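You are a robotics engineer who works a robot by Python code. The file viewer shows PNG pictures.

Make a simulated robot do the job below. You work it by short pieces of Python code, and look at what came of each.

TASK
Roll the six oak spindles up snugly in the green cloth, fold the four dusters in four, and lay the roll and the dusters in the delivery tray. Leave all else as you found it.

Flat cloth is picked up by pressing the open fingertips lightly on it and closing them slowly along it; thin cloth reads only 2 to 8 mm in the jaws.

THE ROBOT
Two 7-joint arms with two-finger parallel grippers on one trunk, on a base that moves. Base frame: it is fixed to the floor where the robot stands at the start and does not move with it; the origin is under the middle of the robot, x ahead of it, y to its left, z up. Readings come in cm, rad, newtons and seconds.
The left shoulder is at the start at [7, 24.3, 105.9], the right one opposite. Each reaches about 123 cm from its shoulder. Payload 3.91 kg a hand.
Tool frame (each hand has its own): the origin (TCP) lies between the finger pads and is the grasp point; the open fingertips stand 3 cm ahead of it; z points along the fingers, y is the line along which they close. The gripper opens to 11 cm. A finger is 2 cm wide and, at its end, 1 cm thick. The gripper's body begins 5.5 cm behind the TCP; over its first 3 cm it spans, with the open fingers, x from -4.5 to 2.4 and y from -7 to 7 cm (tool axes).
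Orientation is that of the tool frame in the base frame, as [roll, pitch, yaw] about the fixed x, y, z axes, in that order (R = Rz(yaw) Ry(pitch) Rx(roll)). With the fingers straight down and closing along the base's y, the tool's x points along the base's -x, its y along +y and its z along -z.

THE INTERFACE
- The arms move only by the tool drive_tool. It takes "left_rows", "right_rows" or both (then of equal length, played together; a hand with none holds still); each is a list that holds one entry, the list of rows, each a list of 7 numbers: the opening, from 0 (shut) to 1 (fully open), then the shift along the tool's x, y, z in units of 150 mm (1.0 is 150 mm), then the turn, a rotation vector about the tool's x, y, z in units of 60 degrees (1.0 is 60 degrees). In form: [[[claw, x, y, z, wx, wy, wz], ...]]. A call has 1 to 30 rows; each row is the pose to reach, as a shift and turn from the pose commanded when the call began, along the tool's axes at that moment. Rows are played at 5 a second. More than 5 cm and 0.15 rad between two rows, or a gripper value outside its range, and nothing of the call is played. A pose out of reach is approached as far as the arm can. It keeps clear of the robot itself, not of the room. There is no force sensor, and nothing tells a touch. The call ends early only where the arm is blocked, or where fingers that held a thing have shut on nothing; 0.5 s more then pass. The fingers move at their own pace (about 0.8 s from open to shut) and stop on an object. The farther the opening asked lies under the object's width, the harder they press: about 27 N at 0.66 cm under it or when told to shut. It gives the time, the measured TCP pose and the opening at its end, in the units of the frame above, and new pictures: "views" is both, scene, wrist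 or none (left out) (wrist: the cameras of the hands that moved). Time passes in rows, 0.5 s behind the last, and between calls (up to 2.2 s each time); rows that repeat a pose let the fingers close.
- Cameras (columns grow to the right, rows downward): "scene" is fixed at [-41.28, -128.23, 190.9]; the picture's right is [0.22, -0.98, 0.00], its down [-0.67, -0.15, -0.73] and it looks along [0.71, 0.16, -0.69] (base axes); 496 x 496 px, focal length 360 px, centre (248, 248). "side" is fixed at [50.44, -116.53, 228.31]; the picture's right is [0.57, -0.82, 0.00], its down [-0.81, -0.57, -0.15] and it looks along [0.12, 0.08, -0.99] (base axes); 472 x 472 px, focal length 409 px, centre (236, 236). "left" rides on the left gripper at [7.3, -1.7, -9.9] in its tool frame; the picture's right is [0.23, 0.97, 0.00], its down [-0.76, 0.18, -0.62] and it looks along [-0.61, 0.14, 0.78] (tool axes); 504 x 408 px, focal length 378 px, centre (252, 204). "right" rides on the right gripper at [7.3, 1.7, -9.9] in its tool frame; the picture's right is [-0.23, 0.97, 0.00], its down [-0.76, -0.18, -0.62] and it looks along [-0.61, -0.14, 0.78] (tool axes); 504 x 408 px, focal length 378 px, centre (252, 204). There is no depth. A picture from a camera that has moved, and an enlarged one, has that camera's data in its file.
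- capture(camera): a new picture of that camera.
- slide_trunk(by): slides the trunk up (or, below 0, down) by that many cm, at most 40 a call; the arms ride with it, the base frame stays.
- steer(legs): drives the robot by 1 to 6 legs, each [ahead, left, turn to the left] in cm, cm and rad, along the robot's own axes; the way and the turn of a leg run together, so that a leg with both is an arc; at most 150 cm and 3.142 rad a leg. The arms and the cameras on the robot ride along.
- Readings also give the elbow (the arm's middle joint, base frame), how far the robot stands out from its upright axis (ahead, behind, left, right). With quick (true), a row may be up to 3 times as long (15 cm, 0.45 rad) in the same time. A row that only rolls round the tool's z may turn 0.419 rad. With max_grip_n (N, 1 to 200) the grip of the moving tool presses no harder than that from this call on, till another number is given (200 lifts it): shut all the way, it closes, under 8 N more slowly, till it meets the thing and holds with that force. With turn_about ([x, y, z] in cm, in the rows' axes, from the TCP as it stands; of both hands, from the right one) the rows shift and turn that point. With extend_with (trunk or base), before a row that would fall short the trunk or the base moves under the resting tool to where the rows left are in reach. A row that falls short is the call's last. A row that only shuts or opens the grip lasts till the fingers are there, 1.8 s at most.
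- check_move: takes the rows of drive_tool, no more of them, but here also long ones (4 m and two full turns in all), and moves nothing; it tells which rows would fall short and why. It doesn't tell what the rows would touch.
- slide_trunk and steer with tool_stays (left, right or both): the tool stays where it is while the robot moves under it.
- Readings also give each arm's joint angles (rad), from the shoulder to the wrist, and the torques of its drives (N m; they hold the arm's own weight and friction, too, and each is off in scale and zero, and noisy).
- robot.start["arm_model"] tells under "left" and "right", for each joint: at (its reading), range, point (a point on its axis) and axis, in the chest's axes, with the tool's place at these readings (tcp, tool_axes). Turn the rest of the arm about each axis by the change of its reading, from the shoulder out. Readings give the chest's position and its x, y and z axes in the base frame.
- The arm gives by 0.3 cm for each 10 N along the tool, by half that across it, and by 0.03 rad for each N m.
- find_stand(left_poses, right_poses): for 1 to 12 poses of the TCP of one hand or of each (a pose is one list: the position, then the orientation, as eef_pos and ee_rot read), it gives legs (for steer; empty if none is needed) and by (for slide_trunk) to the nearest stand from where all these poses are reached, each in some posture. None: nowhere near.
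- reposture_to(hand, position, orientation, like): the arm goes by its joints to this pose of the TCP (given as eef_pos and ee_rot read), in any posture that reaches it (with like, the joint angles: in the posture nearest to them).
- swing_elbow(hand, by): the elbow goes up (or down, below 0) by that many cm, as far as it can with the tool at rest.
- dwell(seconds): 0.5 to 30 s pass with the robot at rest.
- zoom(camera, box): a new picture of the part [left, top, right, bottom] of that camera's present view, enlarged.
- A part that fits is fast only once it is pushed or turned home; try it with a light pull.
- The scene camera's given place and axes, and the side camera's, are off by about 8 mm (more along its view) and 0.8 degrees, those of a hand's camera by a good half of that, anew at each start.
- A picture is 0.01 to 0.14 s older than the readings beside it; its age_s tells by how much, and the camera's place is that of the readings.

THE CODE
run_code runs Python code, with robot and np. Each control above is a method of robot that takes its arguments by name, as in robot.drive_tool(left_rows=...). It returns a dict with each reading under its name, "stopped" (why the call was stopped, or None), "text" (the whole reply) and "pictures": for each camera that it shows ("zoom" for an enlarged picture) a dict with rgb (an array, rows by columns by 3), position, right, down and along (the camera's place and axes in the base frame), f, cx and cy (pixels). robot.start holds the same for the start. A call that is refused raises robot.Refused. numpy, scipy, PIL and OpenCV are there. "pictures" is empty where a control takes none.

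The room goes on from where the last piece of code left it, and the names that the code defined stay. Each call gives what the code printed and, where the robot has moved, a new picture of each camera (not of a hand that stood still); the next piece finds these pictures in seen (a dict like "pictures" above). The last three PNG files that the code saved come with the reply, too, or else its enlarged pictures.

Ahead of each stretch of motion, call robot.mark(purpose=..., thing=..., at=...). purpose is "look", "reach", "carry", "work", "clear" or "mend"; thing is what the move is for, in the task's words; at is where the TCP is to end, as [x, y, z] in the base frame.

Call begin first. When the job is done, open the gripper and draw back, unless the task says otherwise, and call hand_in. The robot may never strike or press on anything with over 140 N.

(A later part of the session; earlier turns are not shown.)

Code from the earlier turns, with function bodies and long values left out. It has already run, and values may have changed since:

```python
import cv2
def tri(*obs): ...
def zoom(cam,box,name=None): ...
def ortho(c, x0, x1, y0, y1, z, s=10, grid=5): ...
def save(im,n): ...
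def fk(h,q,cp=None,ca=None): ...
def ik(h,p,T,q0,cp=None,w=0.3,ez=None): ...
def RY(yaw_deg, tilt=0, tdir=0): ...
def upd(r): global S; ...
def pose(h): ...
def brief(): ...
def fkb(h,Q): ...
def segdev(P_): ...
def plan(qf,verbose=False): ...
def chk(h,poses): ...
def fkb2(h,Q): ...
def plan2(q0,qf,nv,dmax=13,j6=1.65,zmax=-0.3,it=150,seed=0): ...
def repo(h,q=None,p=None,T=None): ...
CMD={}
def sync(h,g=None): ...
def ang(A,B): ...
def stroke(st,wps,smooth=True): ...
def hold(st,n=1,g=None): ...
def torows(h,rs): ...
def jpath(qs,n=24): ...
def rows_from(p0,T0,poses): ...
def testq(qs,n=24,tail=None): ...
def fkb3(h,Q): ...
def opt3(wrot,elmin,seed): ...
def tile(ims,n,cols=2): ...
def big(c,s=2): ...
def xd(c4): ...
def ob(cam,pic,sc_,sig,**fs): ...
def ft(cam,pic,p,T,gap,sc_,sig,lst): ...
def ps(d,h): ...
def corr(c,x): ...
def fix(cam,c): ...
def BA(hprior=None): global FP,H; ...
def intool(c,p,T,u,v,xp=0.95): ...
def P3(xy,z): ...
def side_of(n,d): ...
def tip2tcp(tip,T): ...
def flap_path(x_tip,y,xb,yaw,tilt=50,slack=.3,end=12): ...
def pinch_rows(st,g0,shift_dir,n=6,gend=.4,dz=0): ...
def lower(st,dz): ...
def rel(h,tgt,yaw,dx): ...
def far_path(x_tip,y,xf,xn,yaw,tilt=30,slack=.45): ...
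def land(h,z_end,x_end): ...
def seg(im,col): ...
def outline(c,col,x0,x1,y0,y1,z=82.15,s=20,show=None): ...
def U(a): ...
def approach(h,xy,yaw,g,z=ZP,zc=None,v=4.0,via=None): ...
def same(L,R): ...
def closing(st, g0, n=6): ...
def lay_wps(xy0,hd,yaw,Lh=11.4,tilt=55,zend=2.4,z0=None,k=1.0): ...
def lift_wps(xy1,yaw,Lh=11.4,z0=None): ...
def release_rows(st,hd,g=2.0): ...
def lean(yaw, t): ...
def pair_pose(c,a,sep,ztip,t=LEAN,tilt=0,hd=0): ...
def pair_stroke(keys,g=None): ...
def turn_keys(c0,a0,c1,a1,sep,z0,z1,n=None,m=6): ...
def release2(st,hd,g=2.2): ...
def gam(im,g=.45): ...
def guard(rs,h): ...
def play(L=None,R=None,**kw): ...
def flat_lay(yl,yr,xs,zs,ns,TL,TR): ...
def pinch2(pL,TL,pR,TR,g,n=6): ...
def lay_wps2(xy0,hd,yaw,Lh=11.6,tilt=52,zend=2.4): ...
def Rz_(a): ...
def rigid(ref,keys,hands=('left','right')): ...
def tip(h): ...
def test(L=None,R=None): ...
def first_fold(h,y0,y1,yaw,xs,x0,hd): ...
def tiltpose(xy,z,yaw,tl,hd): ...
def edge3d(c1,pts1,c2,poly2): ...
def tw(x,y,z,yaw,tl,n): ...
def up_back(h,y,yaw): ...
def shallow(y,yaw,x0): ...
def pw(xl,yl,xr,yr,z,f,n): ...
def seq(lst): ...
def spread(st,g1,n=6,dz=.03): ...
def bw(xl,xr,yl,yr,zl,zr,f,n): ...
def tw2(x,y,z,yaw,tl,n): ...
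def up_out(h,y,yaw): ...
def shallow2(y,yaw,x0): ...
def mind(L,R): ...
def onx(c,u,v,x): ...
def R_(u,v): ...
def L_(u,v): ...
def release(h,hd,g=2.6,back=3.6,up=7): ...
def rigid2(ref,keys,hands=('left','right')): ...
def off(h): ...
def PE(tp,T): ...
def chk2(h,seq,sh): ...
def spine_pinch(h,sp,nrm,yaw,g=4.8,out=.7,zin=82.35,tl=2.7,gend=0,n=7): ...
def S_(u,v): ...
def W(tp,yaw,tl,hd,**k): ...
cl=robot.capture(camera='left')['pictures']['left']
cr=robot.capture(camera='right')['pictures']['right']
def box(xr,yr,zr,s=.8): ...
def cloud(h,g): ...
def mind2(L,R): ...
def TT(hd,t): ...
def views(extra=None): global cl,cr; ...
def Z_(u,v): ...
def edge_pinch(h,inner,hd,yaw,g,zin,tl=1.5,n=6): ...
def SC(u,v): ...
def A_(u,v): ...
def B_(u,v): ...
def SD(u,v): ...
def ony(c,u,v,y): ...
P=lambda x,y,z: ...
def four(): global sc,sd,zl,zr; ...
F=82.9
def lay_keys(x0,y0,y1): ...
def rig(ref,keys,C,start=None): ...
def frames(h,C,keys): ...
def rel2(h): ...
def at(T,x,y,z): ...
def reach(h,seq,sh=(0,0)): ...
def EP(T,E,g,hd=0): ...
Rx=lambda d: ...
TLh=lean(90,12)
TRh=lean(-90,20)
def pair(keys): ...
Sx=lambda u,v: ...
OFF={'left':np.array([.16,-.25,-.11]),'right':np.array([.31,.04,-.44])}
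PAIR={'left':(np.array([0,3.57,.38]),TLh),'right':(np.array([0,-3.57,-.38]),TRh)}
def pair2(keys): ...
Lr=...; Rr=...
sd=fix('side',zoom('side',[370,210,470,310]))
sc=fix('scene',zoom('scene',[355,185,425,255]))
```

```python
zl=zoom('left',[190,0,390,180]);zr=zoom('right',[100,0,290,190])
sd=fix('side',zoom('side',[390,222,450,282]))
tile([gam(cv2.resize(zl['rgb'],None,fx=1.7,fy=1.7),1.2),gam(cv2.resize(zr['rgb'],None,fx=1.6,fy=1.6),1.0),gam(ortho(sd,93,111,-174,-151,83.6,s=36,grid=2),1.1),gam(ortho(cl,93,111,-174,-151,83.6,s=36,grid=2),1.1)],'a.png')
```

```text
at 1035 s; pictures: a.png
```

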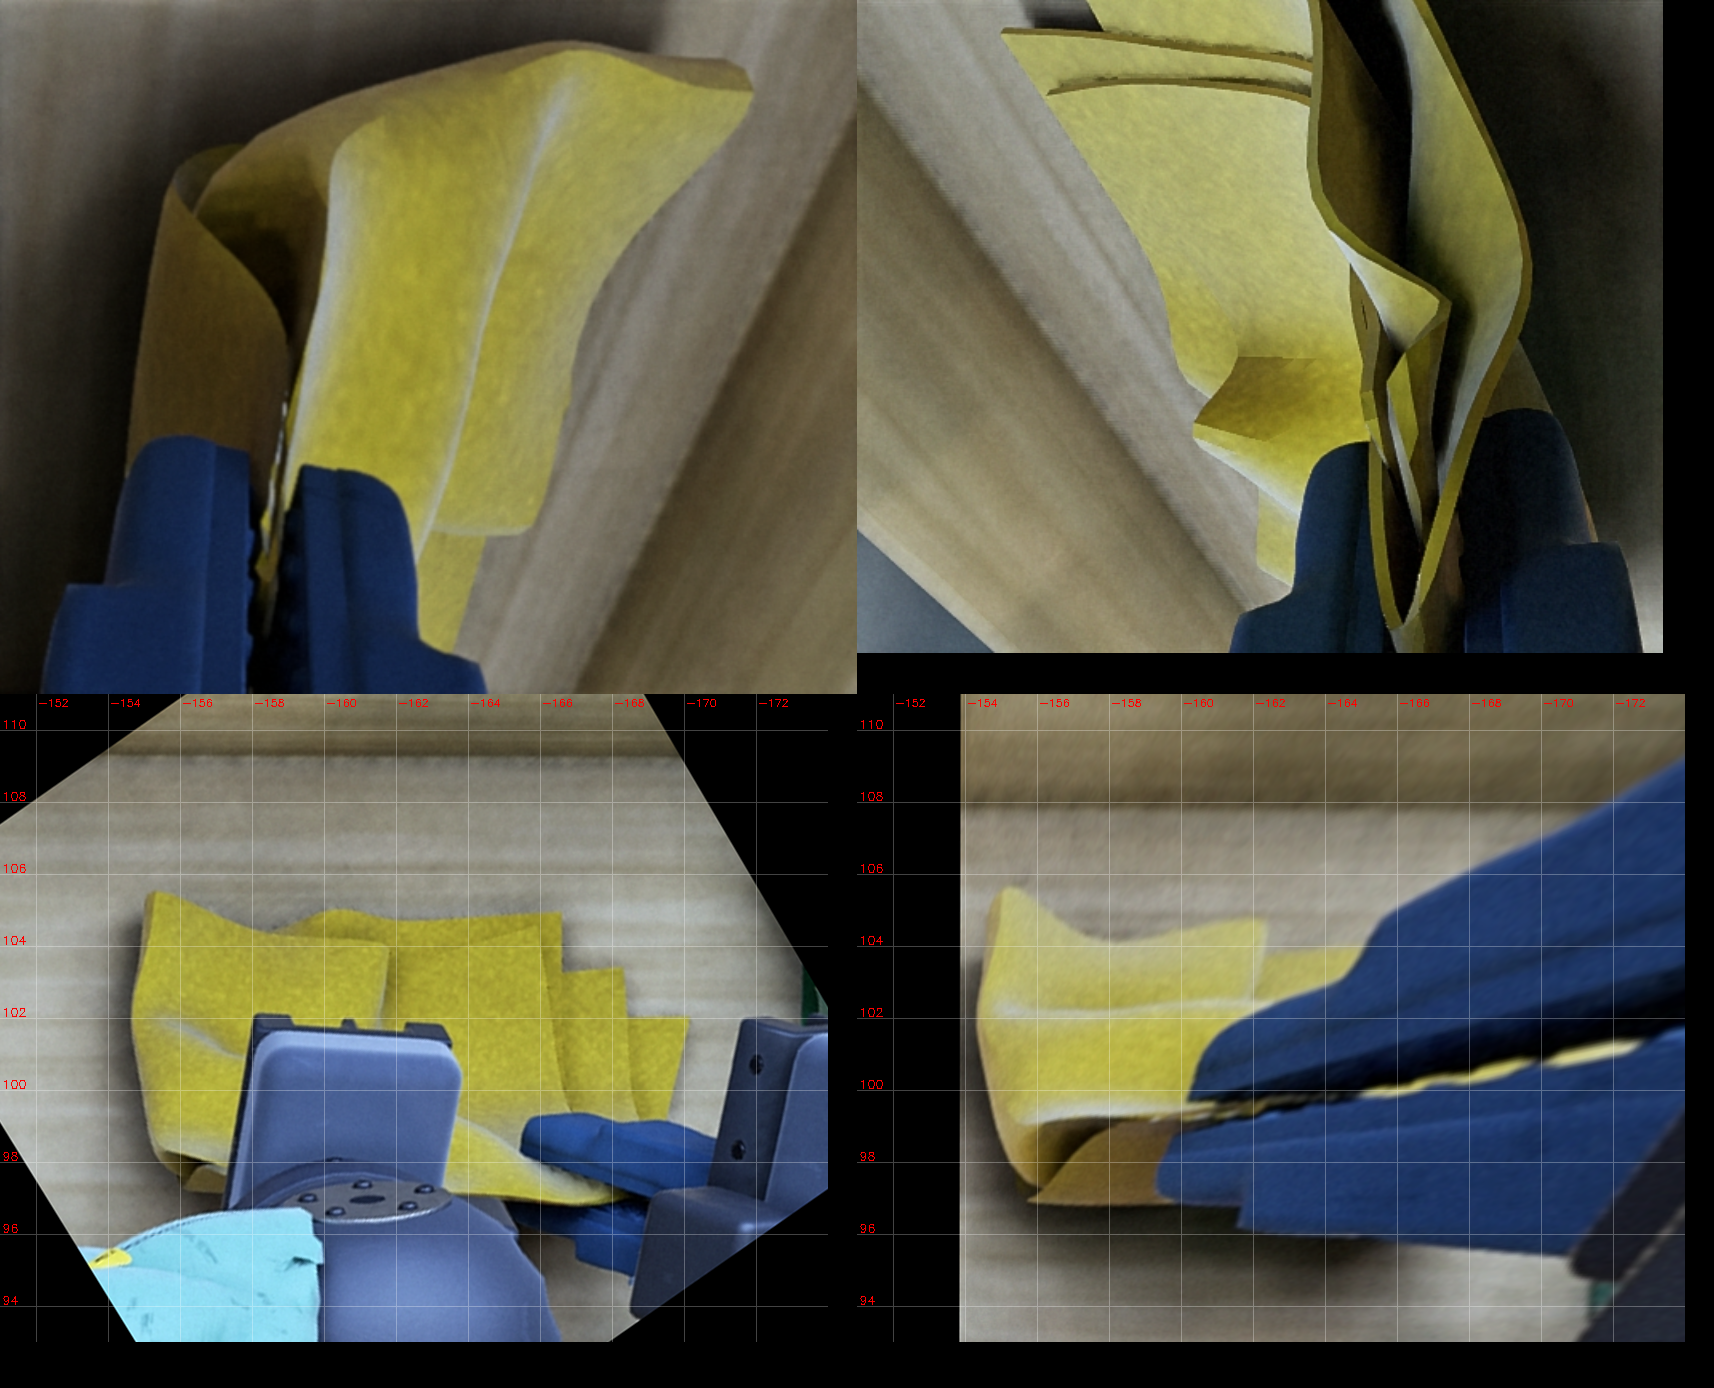

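```python
OFF={'left':np.array([.1,0,-.05]),'right':np.array([.3,.05,-.38])}
Lr,Rr=pair2([((98.5,-161.2,F+8.5),1,0,24,180,2.5),((102.5,-161.2,F+12.5),-2,0,17,180,3.5),((103.2,-161.2,F+12.8),-2,0,16,180,1)])
print(mind2(Lr,Rr))
robot.mark(purpose='mend',thing='yellow duster',at=[102.4,-161.2,98.6])
play(L=Lr,R=Rr,resync=False)
def tray4():
    global sd,sc
    sd=fix('side',zoom('side',[372,205,472,305]))
    sc=fix('scene',zoom('scene',[355,178,425,248]))
    views([gam(cv2.resize(i['rgb'],None,fx=1.5,fy=1.5),.8) for i in (sd,sc)])
tray4()
```

```text
(2.42, 4, [-5.5, 1.2, -7.5], [-5.5, -1.2, -7.5])
left at [ 102.24 -156.84   98.79] err [0.05 0.06 0.  ] rot err [0.006, -0.005, 0.001] gap 0.32 elbow [67.4, -110.6, 121.2] t 1036.8
right at [ 102.5  -165.69   98.2 ] err [ 0.27  0.07 -0.38] rot err [0.004, 0.005, 0.005] gap 0.55 elbow [49.1, -187.4, 118.2] t 1036.8
at 1037 s; pictures: scene, right, left, side, b.png
```

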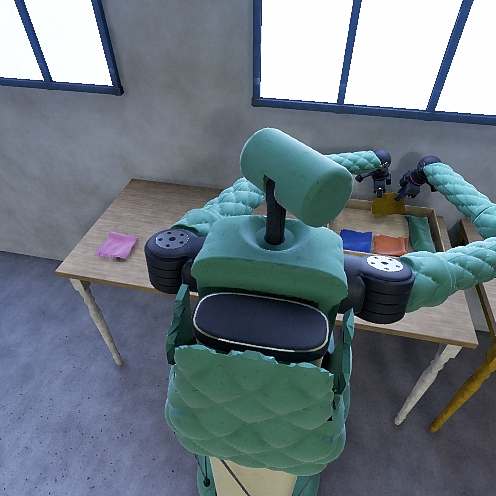

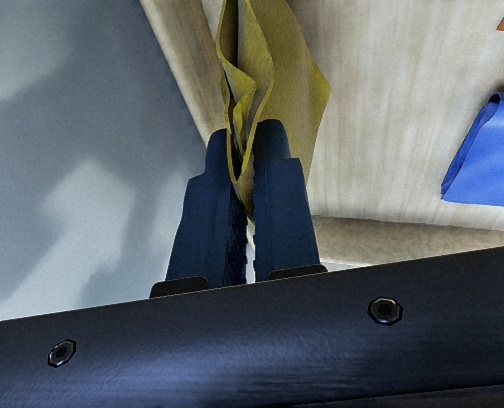

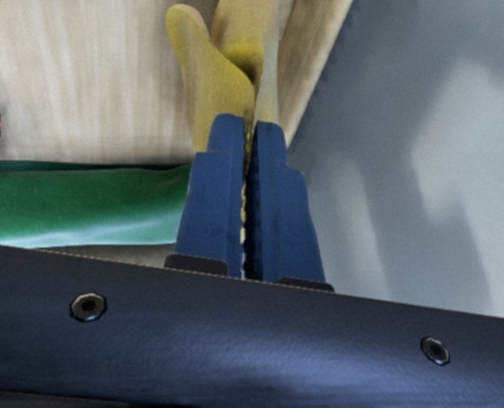

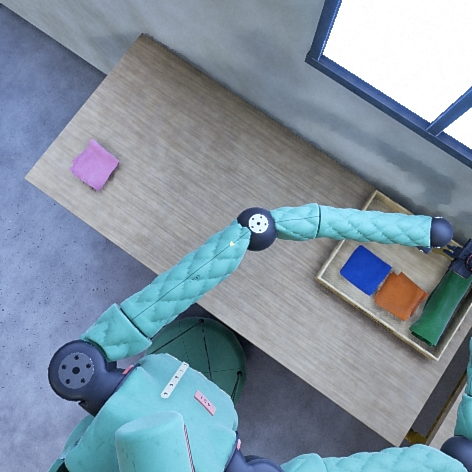

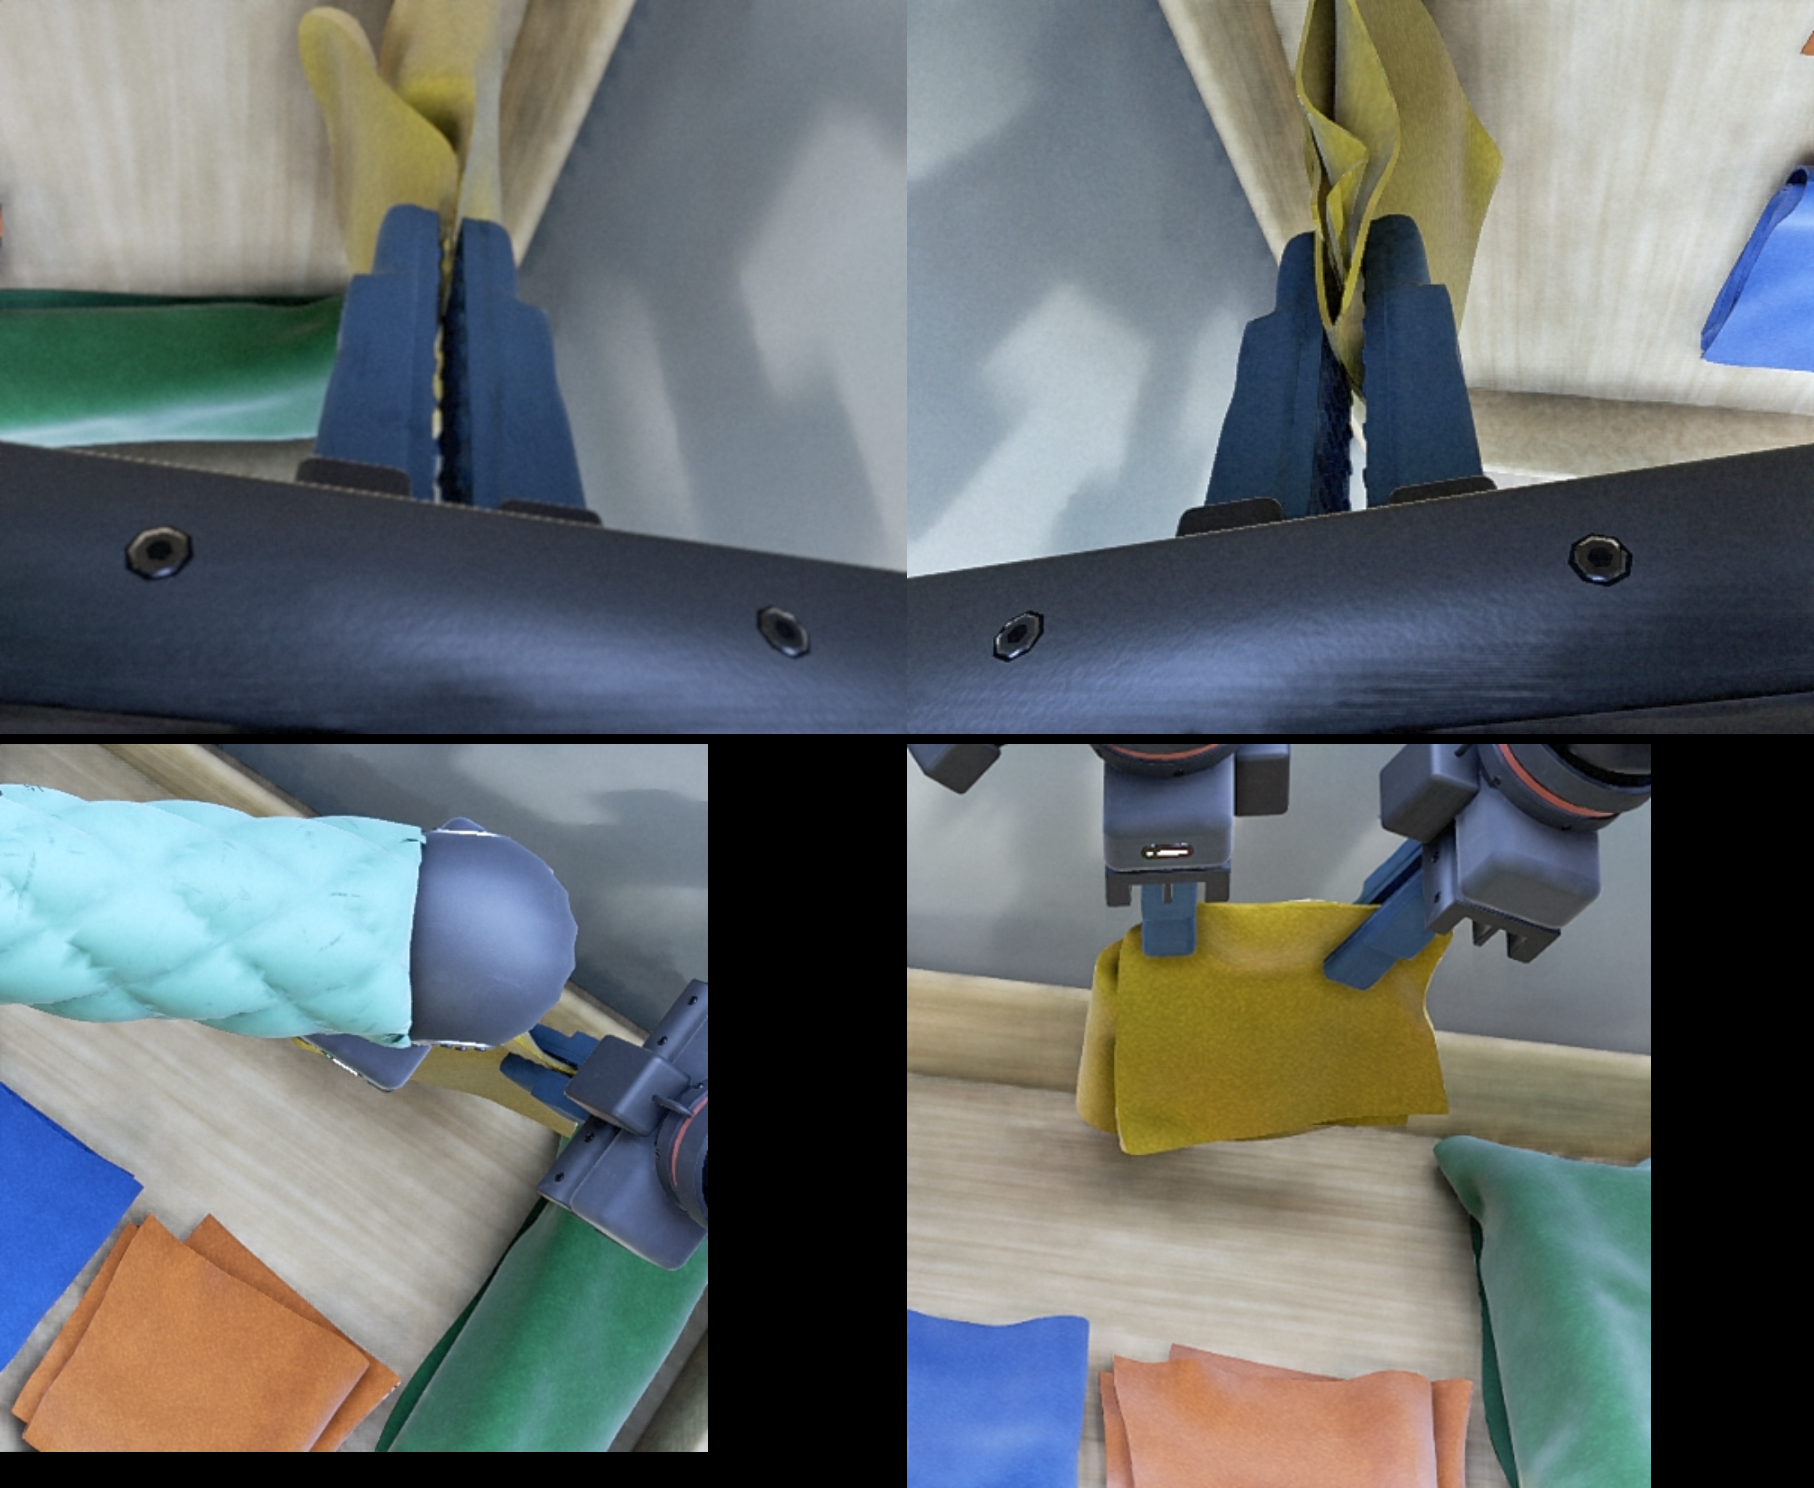

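```python
print('near crease end',tri((cl,*L_(302,25)),(cr,*R_(1503,158))),tri((cl,*L_(305,20)),(sc,*Sx(1125,1153))))
for x in (104,105,106): print(x,'near open',onx(sc,*Sx(1449,1112),x).round(1),'other corner',onx(sc,*Sx(1407,1126),x).round(1),'far crease',onx(sc,*Sx(1080,1120),x).round(1))
for h in CMD:
    p,T=pose(h);print(h,(p+3*T[:,2]).round(2))
```

```text
near crease end (array([ 101.22, -158.49,   85.  ]), [0.2, 0.2]) (array([ 101.01, -157.99,   85.85]), [0.11, 0.11])
104 near open [ 104.  -171.4   88. ] other corner [ 104.  -169.9   87. ] far crease [ 104.  -156.4   85.2]
105 near open [ 105.  -171.7   87.3] other corner [ 105.  -170.2   86.3] far crease [ 105.  -156.6   84.5]
106 near open [ 106.  -171.9   86.6] other corner [ 106.  -170.5   85.6] far crease [ 106.  -156.8   83.8]
left [ 103.06 -157.54   95.99]
right [ 103.26 -164.74   95.46]
at 1037 s; pictures: none, as the robot has not moved
```

```python
Lr,Rr=pair2([((104.5,-161.2,F+11.0),-1,0,17,180,2),((103.9,-161.2,F+9.9),0,0,19,180,1.3),((102.0,-161.2,F+9.4),1,0,21,180,1.6),((99.4,-161.2,F+8.6),2,0,24,180,2),((96.8,-161.2,F+6.8),2,0,27,180,2.2),((94.9,-161.2,F+4.6),1,0,30,180,2),((93.8,-161.2,F+2.9),0,0,32,180,1.8)])
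print(mind2(Lr,Rr))
low=[(p+cloud('right',g)@T.T) for p,T,g in Rr[-1:]][0]; m=low[:,1]<-172.5; print('right hand over the roll, lowest z',low[m][:,2].min().round(1))
robot.mark(purpose='carry',thing='yellow duster',at=[92.2,-161.2,88.3])
play(L=Lr,R=Rr,resync=False)
tray4()
```

```text
(2.41, 11, [-5.5, 3.5, -7.5], [-5.5, -3.5, -7.5])
right hand over the roll, lowest z 89.9
left at [  91.94 -156.92   88.63] err [-0.    0.09 -0.03] rot err [0.004, 0.0, 0.002] gap 0.32 elbow [68.0, -105.8, 117.8] t 1041.0
right at [  92.54 -165.81   87.87] err [ 0.33  0.04 -0.38] rot err [0.007, 0.006, 0.007] gap 0.55 elbow [38.4, -193.3, 115.6] t 1041.0
at 1041 s; pictures: scene, right, left, side, b.png
```

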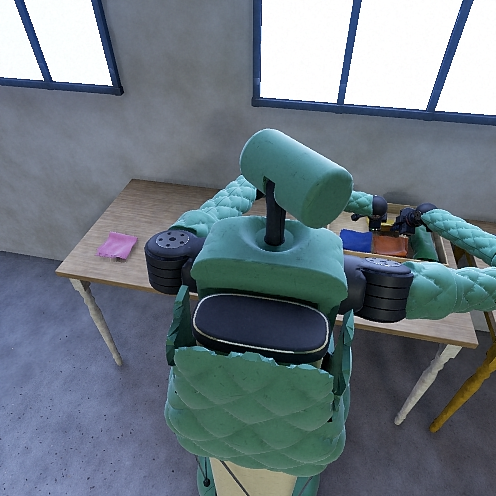

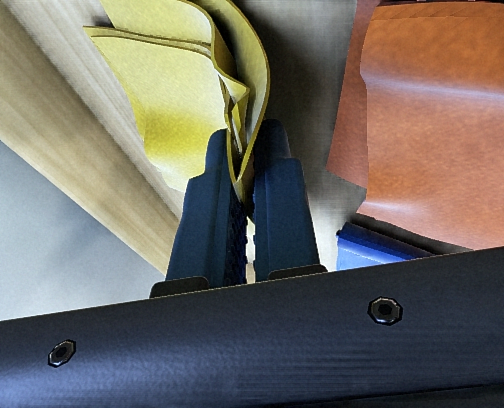

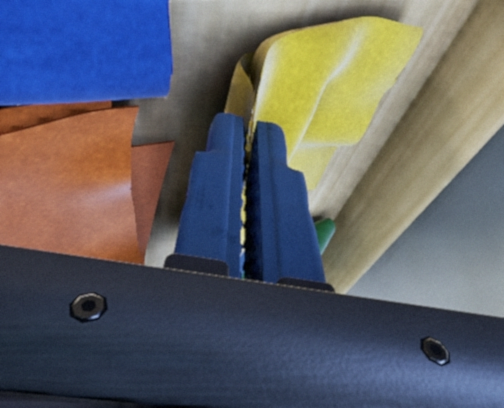

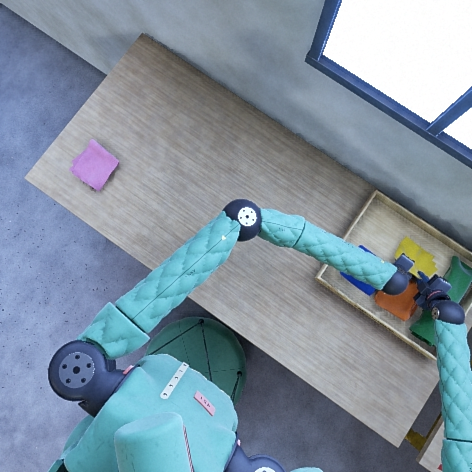

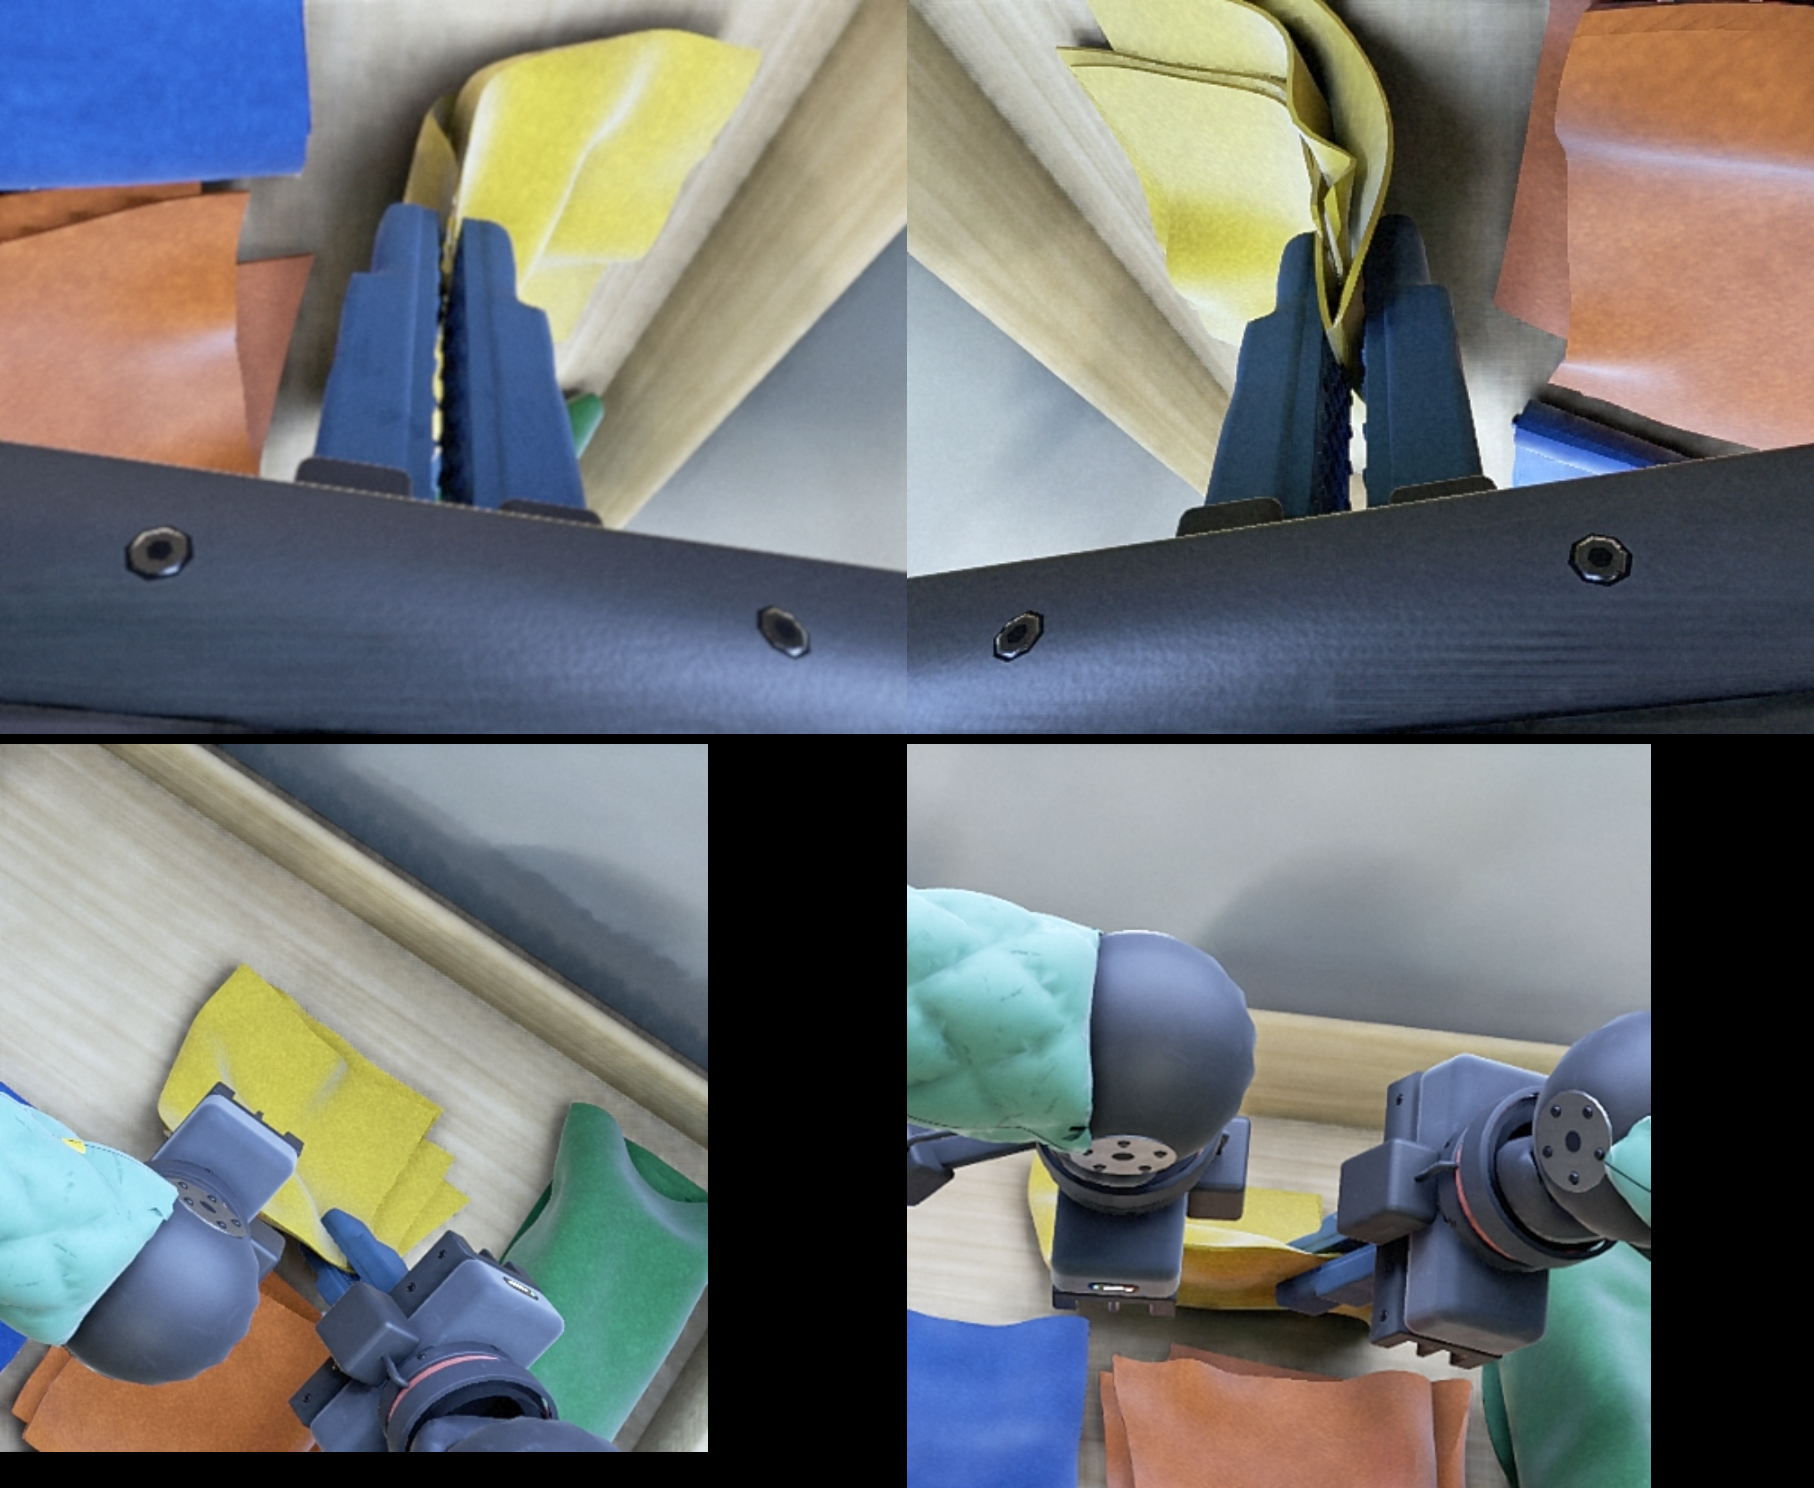

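```python
sd=fix('side',zoom('side',[390,222,450,282]))
tile([gam(ortho(sd,89,109,-174,-151,83.4,s=38,grid=2),1.1),gam(ortho(cr,89,109,-174,-151,83.4,s=38,grid=2),1.0)],'a.png')
```

```text
at 1041 s; pictures: a.png
```

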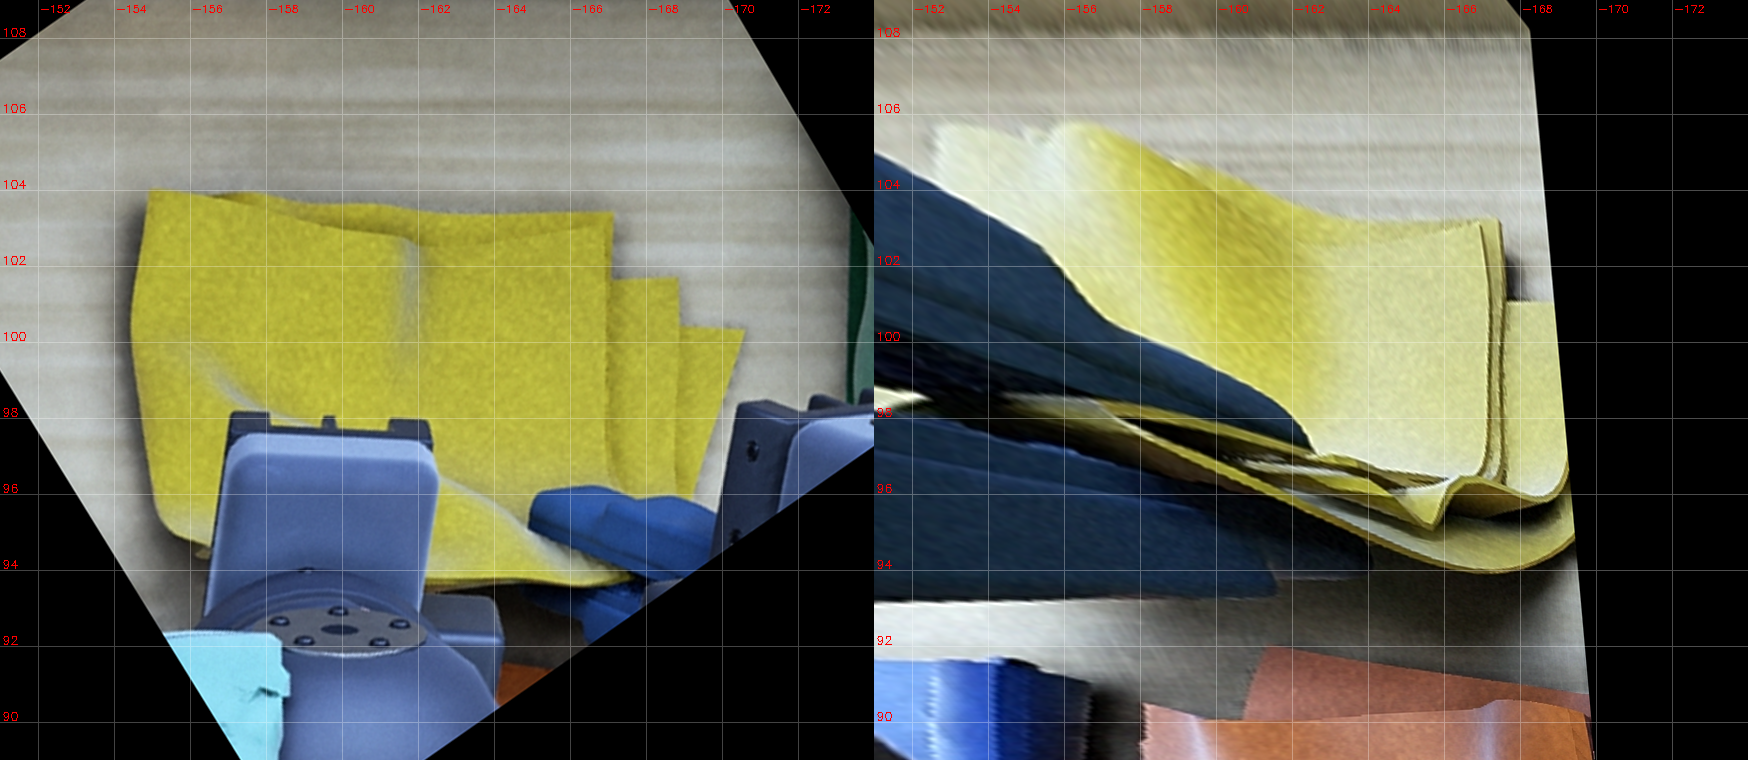

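```python
Lr,Rr=pair2([((91.3,-161.6,F+2.7),0,0,35,180,5)])
low=[(p+cloud('right',g)@T.T) for p,T,g in Rr[-1:]][0]; m=low[:,1]<-172.0; print('right hand over the roll, lowest z',low[m][:,2].min().round(1))
robot.mark(purpose='work',thing='yellow duster',at=[89.6,-161.6,88])
play(L=Lr,R=Rr,resync=False)
def trayo(x0=86,x1=108):
    global sd
    sd=fix('side',zoom('side',[385,226,450,291]))
    views([gam(ortho(sd,x0,x1,-174,-151,83.4,s=33,grid=2),1.1),gam(ortho(robot.capture(camera='right')['pictures']['right'],x0,x1,-174,-151,83.4,s=33,grid=2),1.0)])
trayo()
```

```text
right hand over the roll, lowest z 89.3
left at [  89.38 -157.29   88.29] err [ 0.08  0.12 -0.08] rot err [0.003, 0.001, 0.002] gap 0.32 elbow [68.0, -105.5, 117.6] t 1042.6
right at [  89.94 -166.26   87.6 ] err [ 0.34 -0.01 -0.38] rot err [0.01, 0.004, 0.007] gap 0.55 elbow [35.8, -194.5, 116.2] t 1042.6
at 1043 s; pictures: scene, right, left, side, b.png
```

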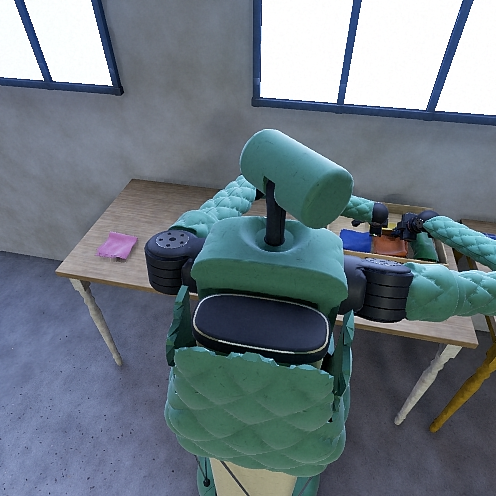

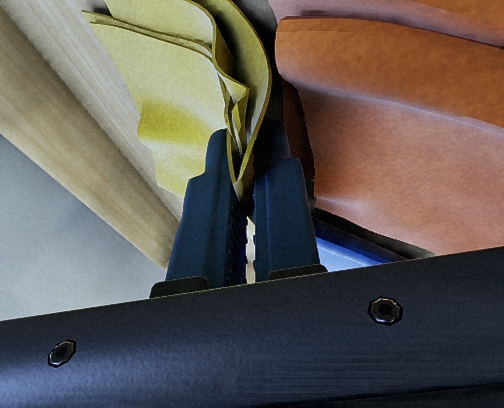

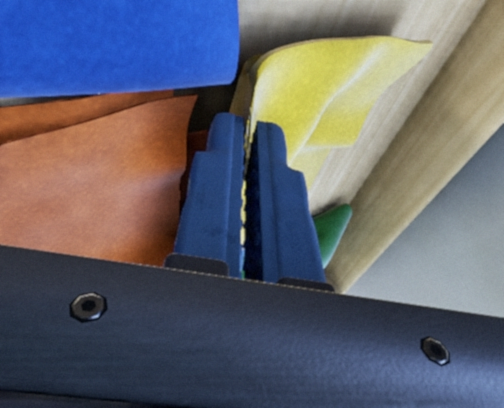

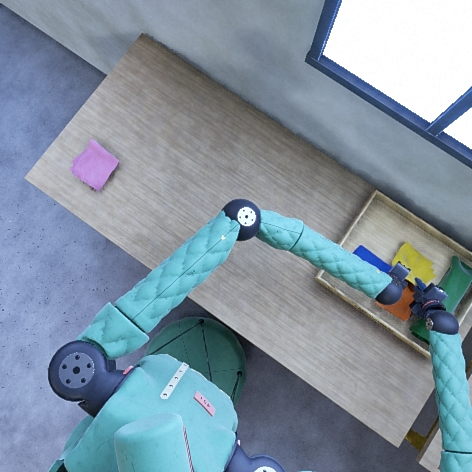

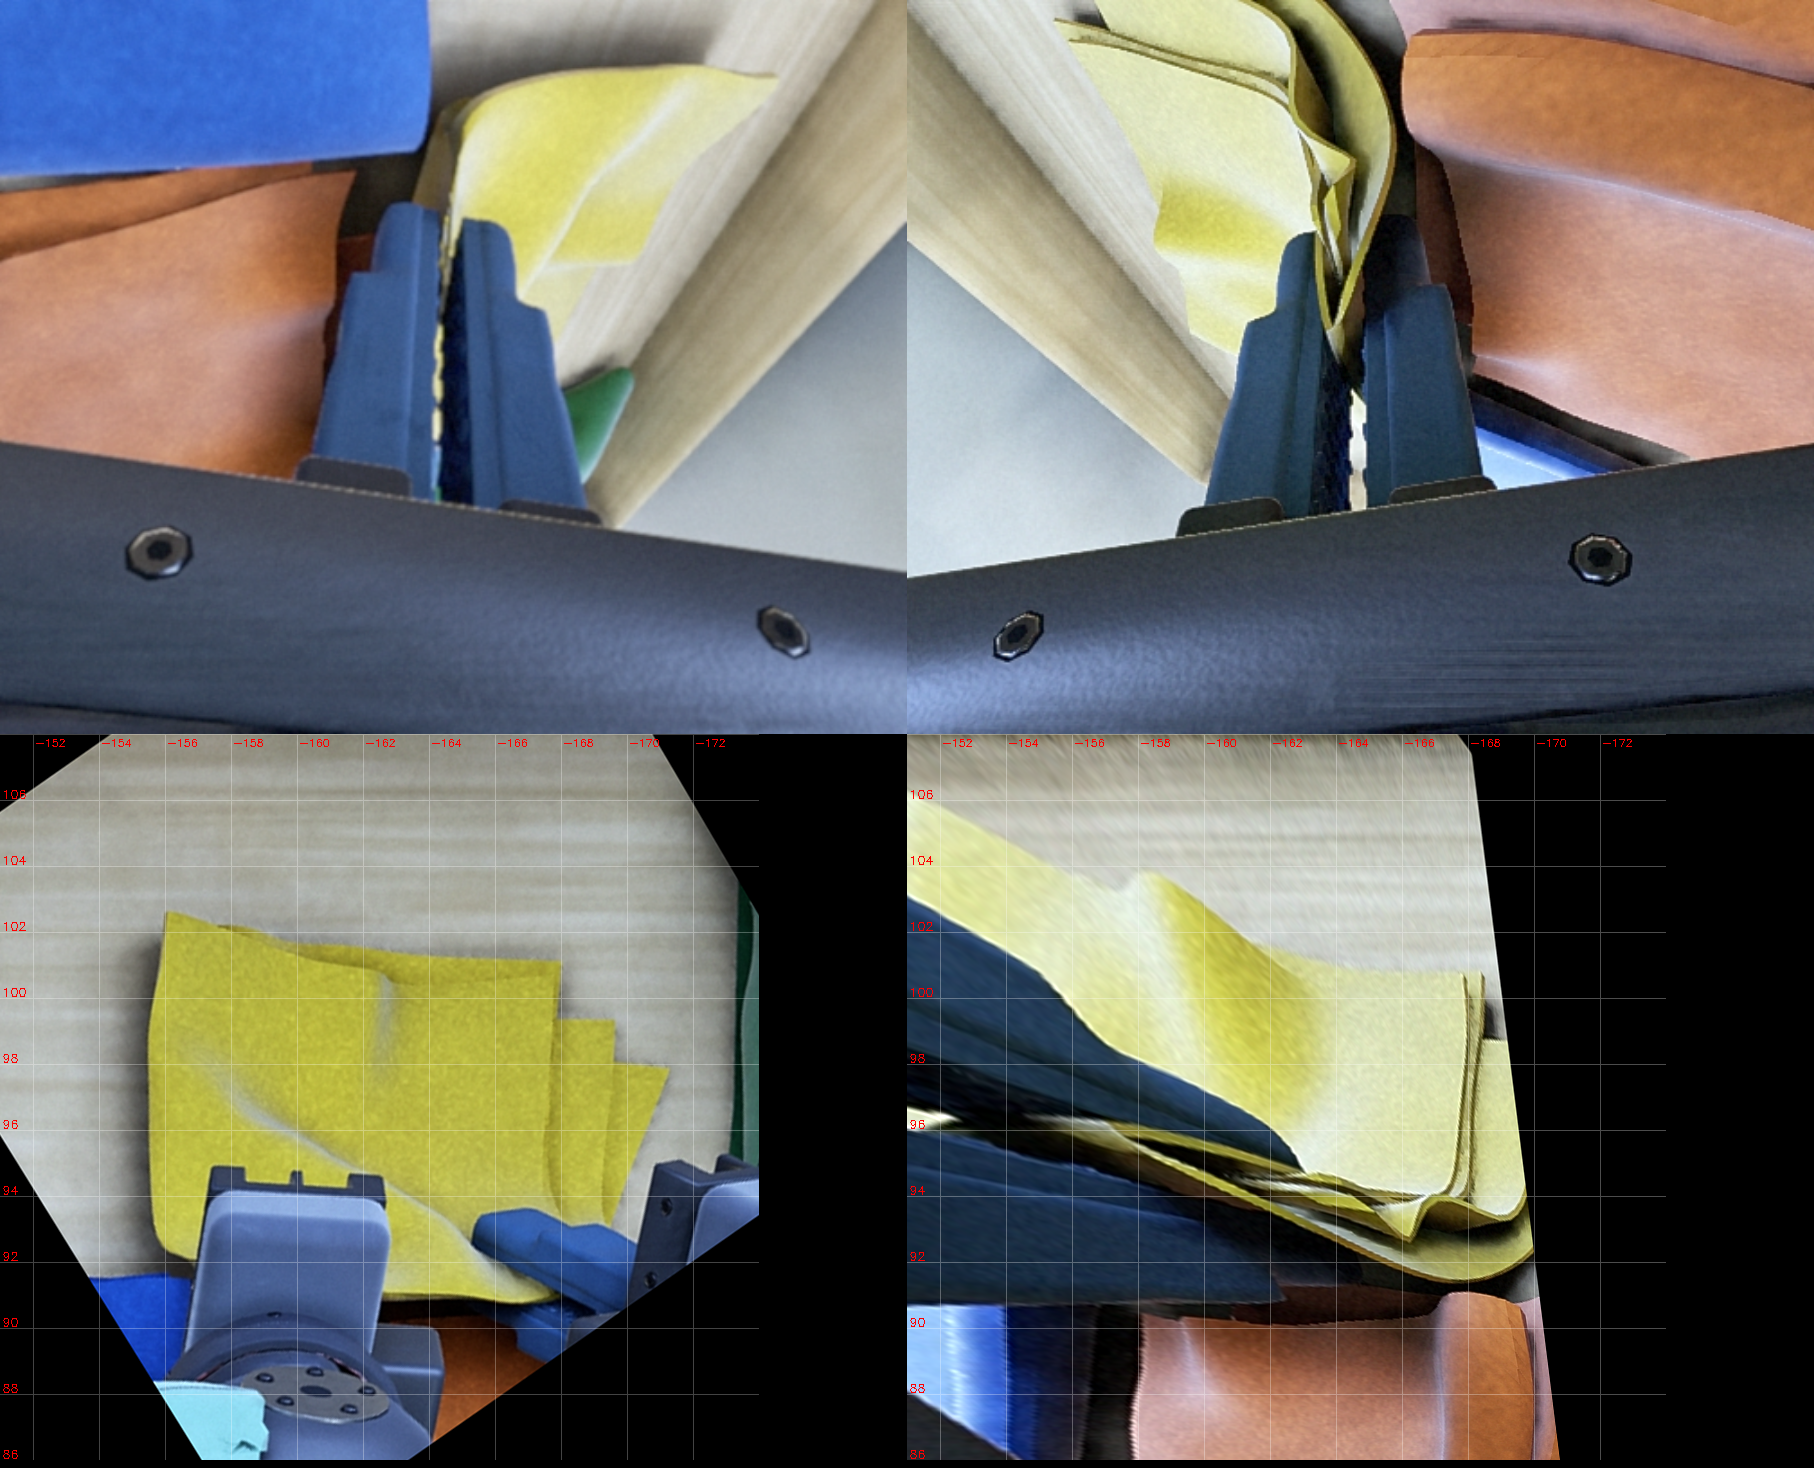

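```python
Lr,Rr=pair2([((93.5,-161.2,F+6),0,0,28,180,2.2),((98,-160,F+12),5,0,17,180,3),((99,-152,F+17.5),20,0,6,180,3.5),((98.5,-145.5,F+19),32,0,2,180,3)])
print(mind2(Lr,Rr)); test(Lr,Rr)
robot.mark(purpose='mend',thing='yellow duster',at=[98.4,-147,104.5])
play(L=Lr,R=Rr,resync=False)
def air4(sb=(340,175,440,275),cb=(330,160,400,230)):
    global sd,sc
    sd=fix('side',zoom('side',list(sb)))
    sc=fix('scene',zoom('scene',list(cb)))
    views([gam(cv2.resize(i['rgb'],None,fx=1.5,fy=1.5),.8) for i in (sd,sc)])
air4()
```

```text
(2.22, 11, [-5.5, 3.5, -7.5], [-5.5, -3.5, -7.5])
left 14 rows; max step 2.67 0.09
right 14 rows; max step 2.46 0.09
every row is in reach
left at [  98.3  -143.58  106.99] err [0.02 0.12 0.01] rot err [-0.0, -0.003, 0.005] gap 0.32 elbow [68.4, -107.9, 129.0] t 1045.9
right at [  98.4  -150.73  101.58] err [ 0.29  0.01 -0.33] rot err [0.006, 0.001, 0.008] gap 0.55 elbow [50.5, -184.8, 113.0] t 1045.9
at 1046 s; pictures: scene, right, left, side, b.png
```

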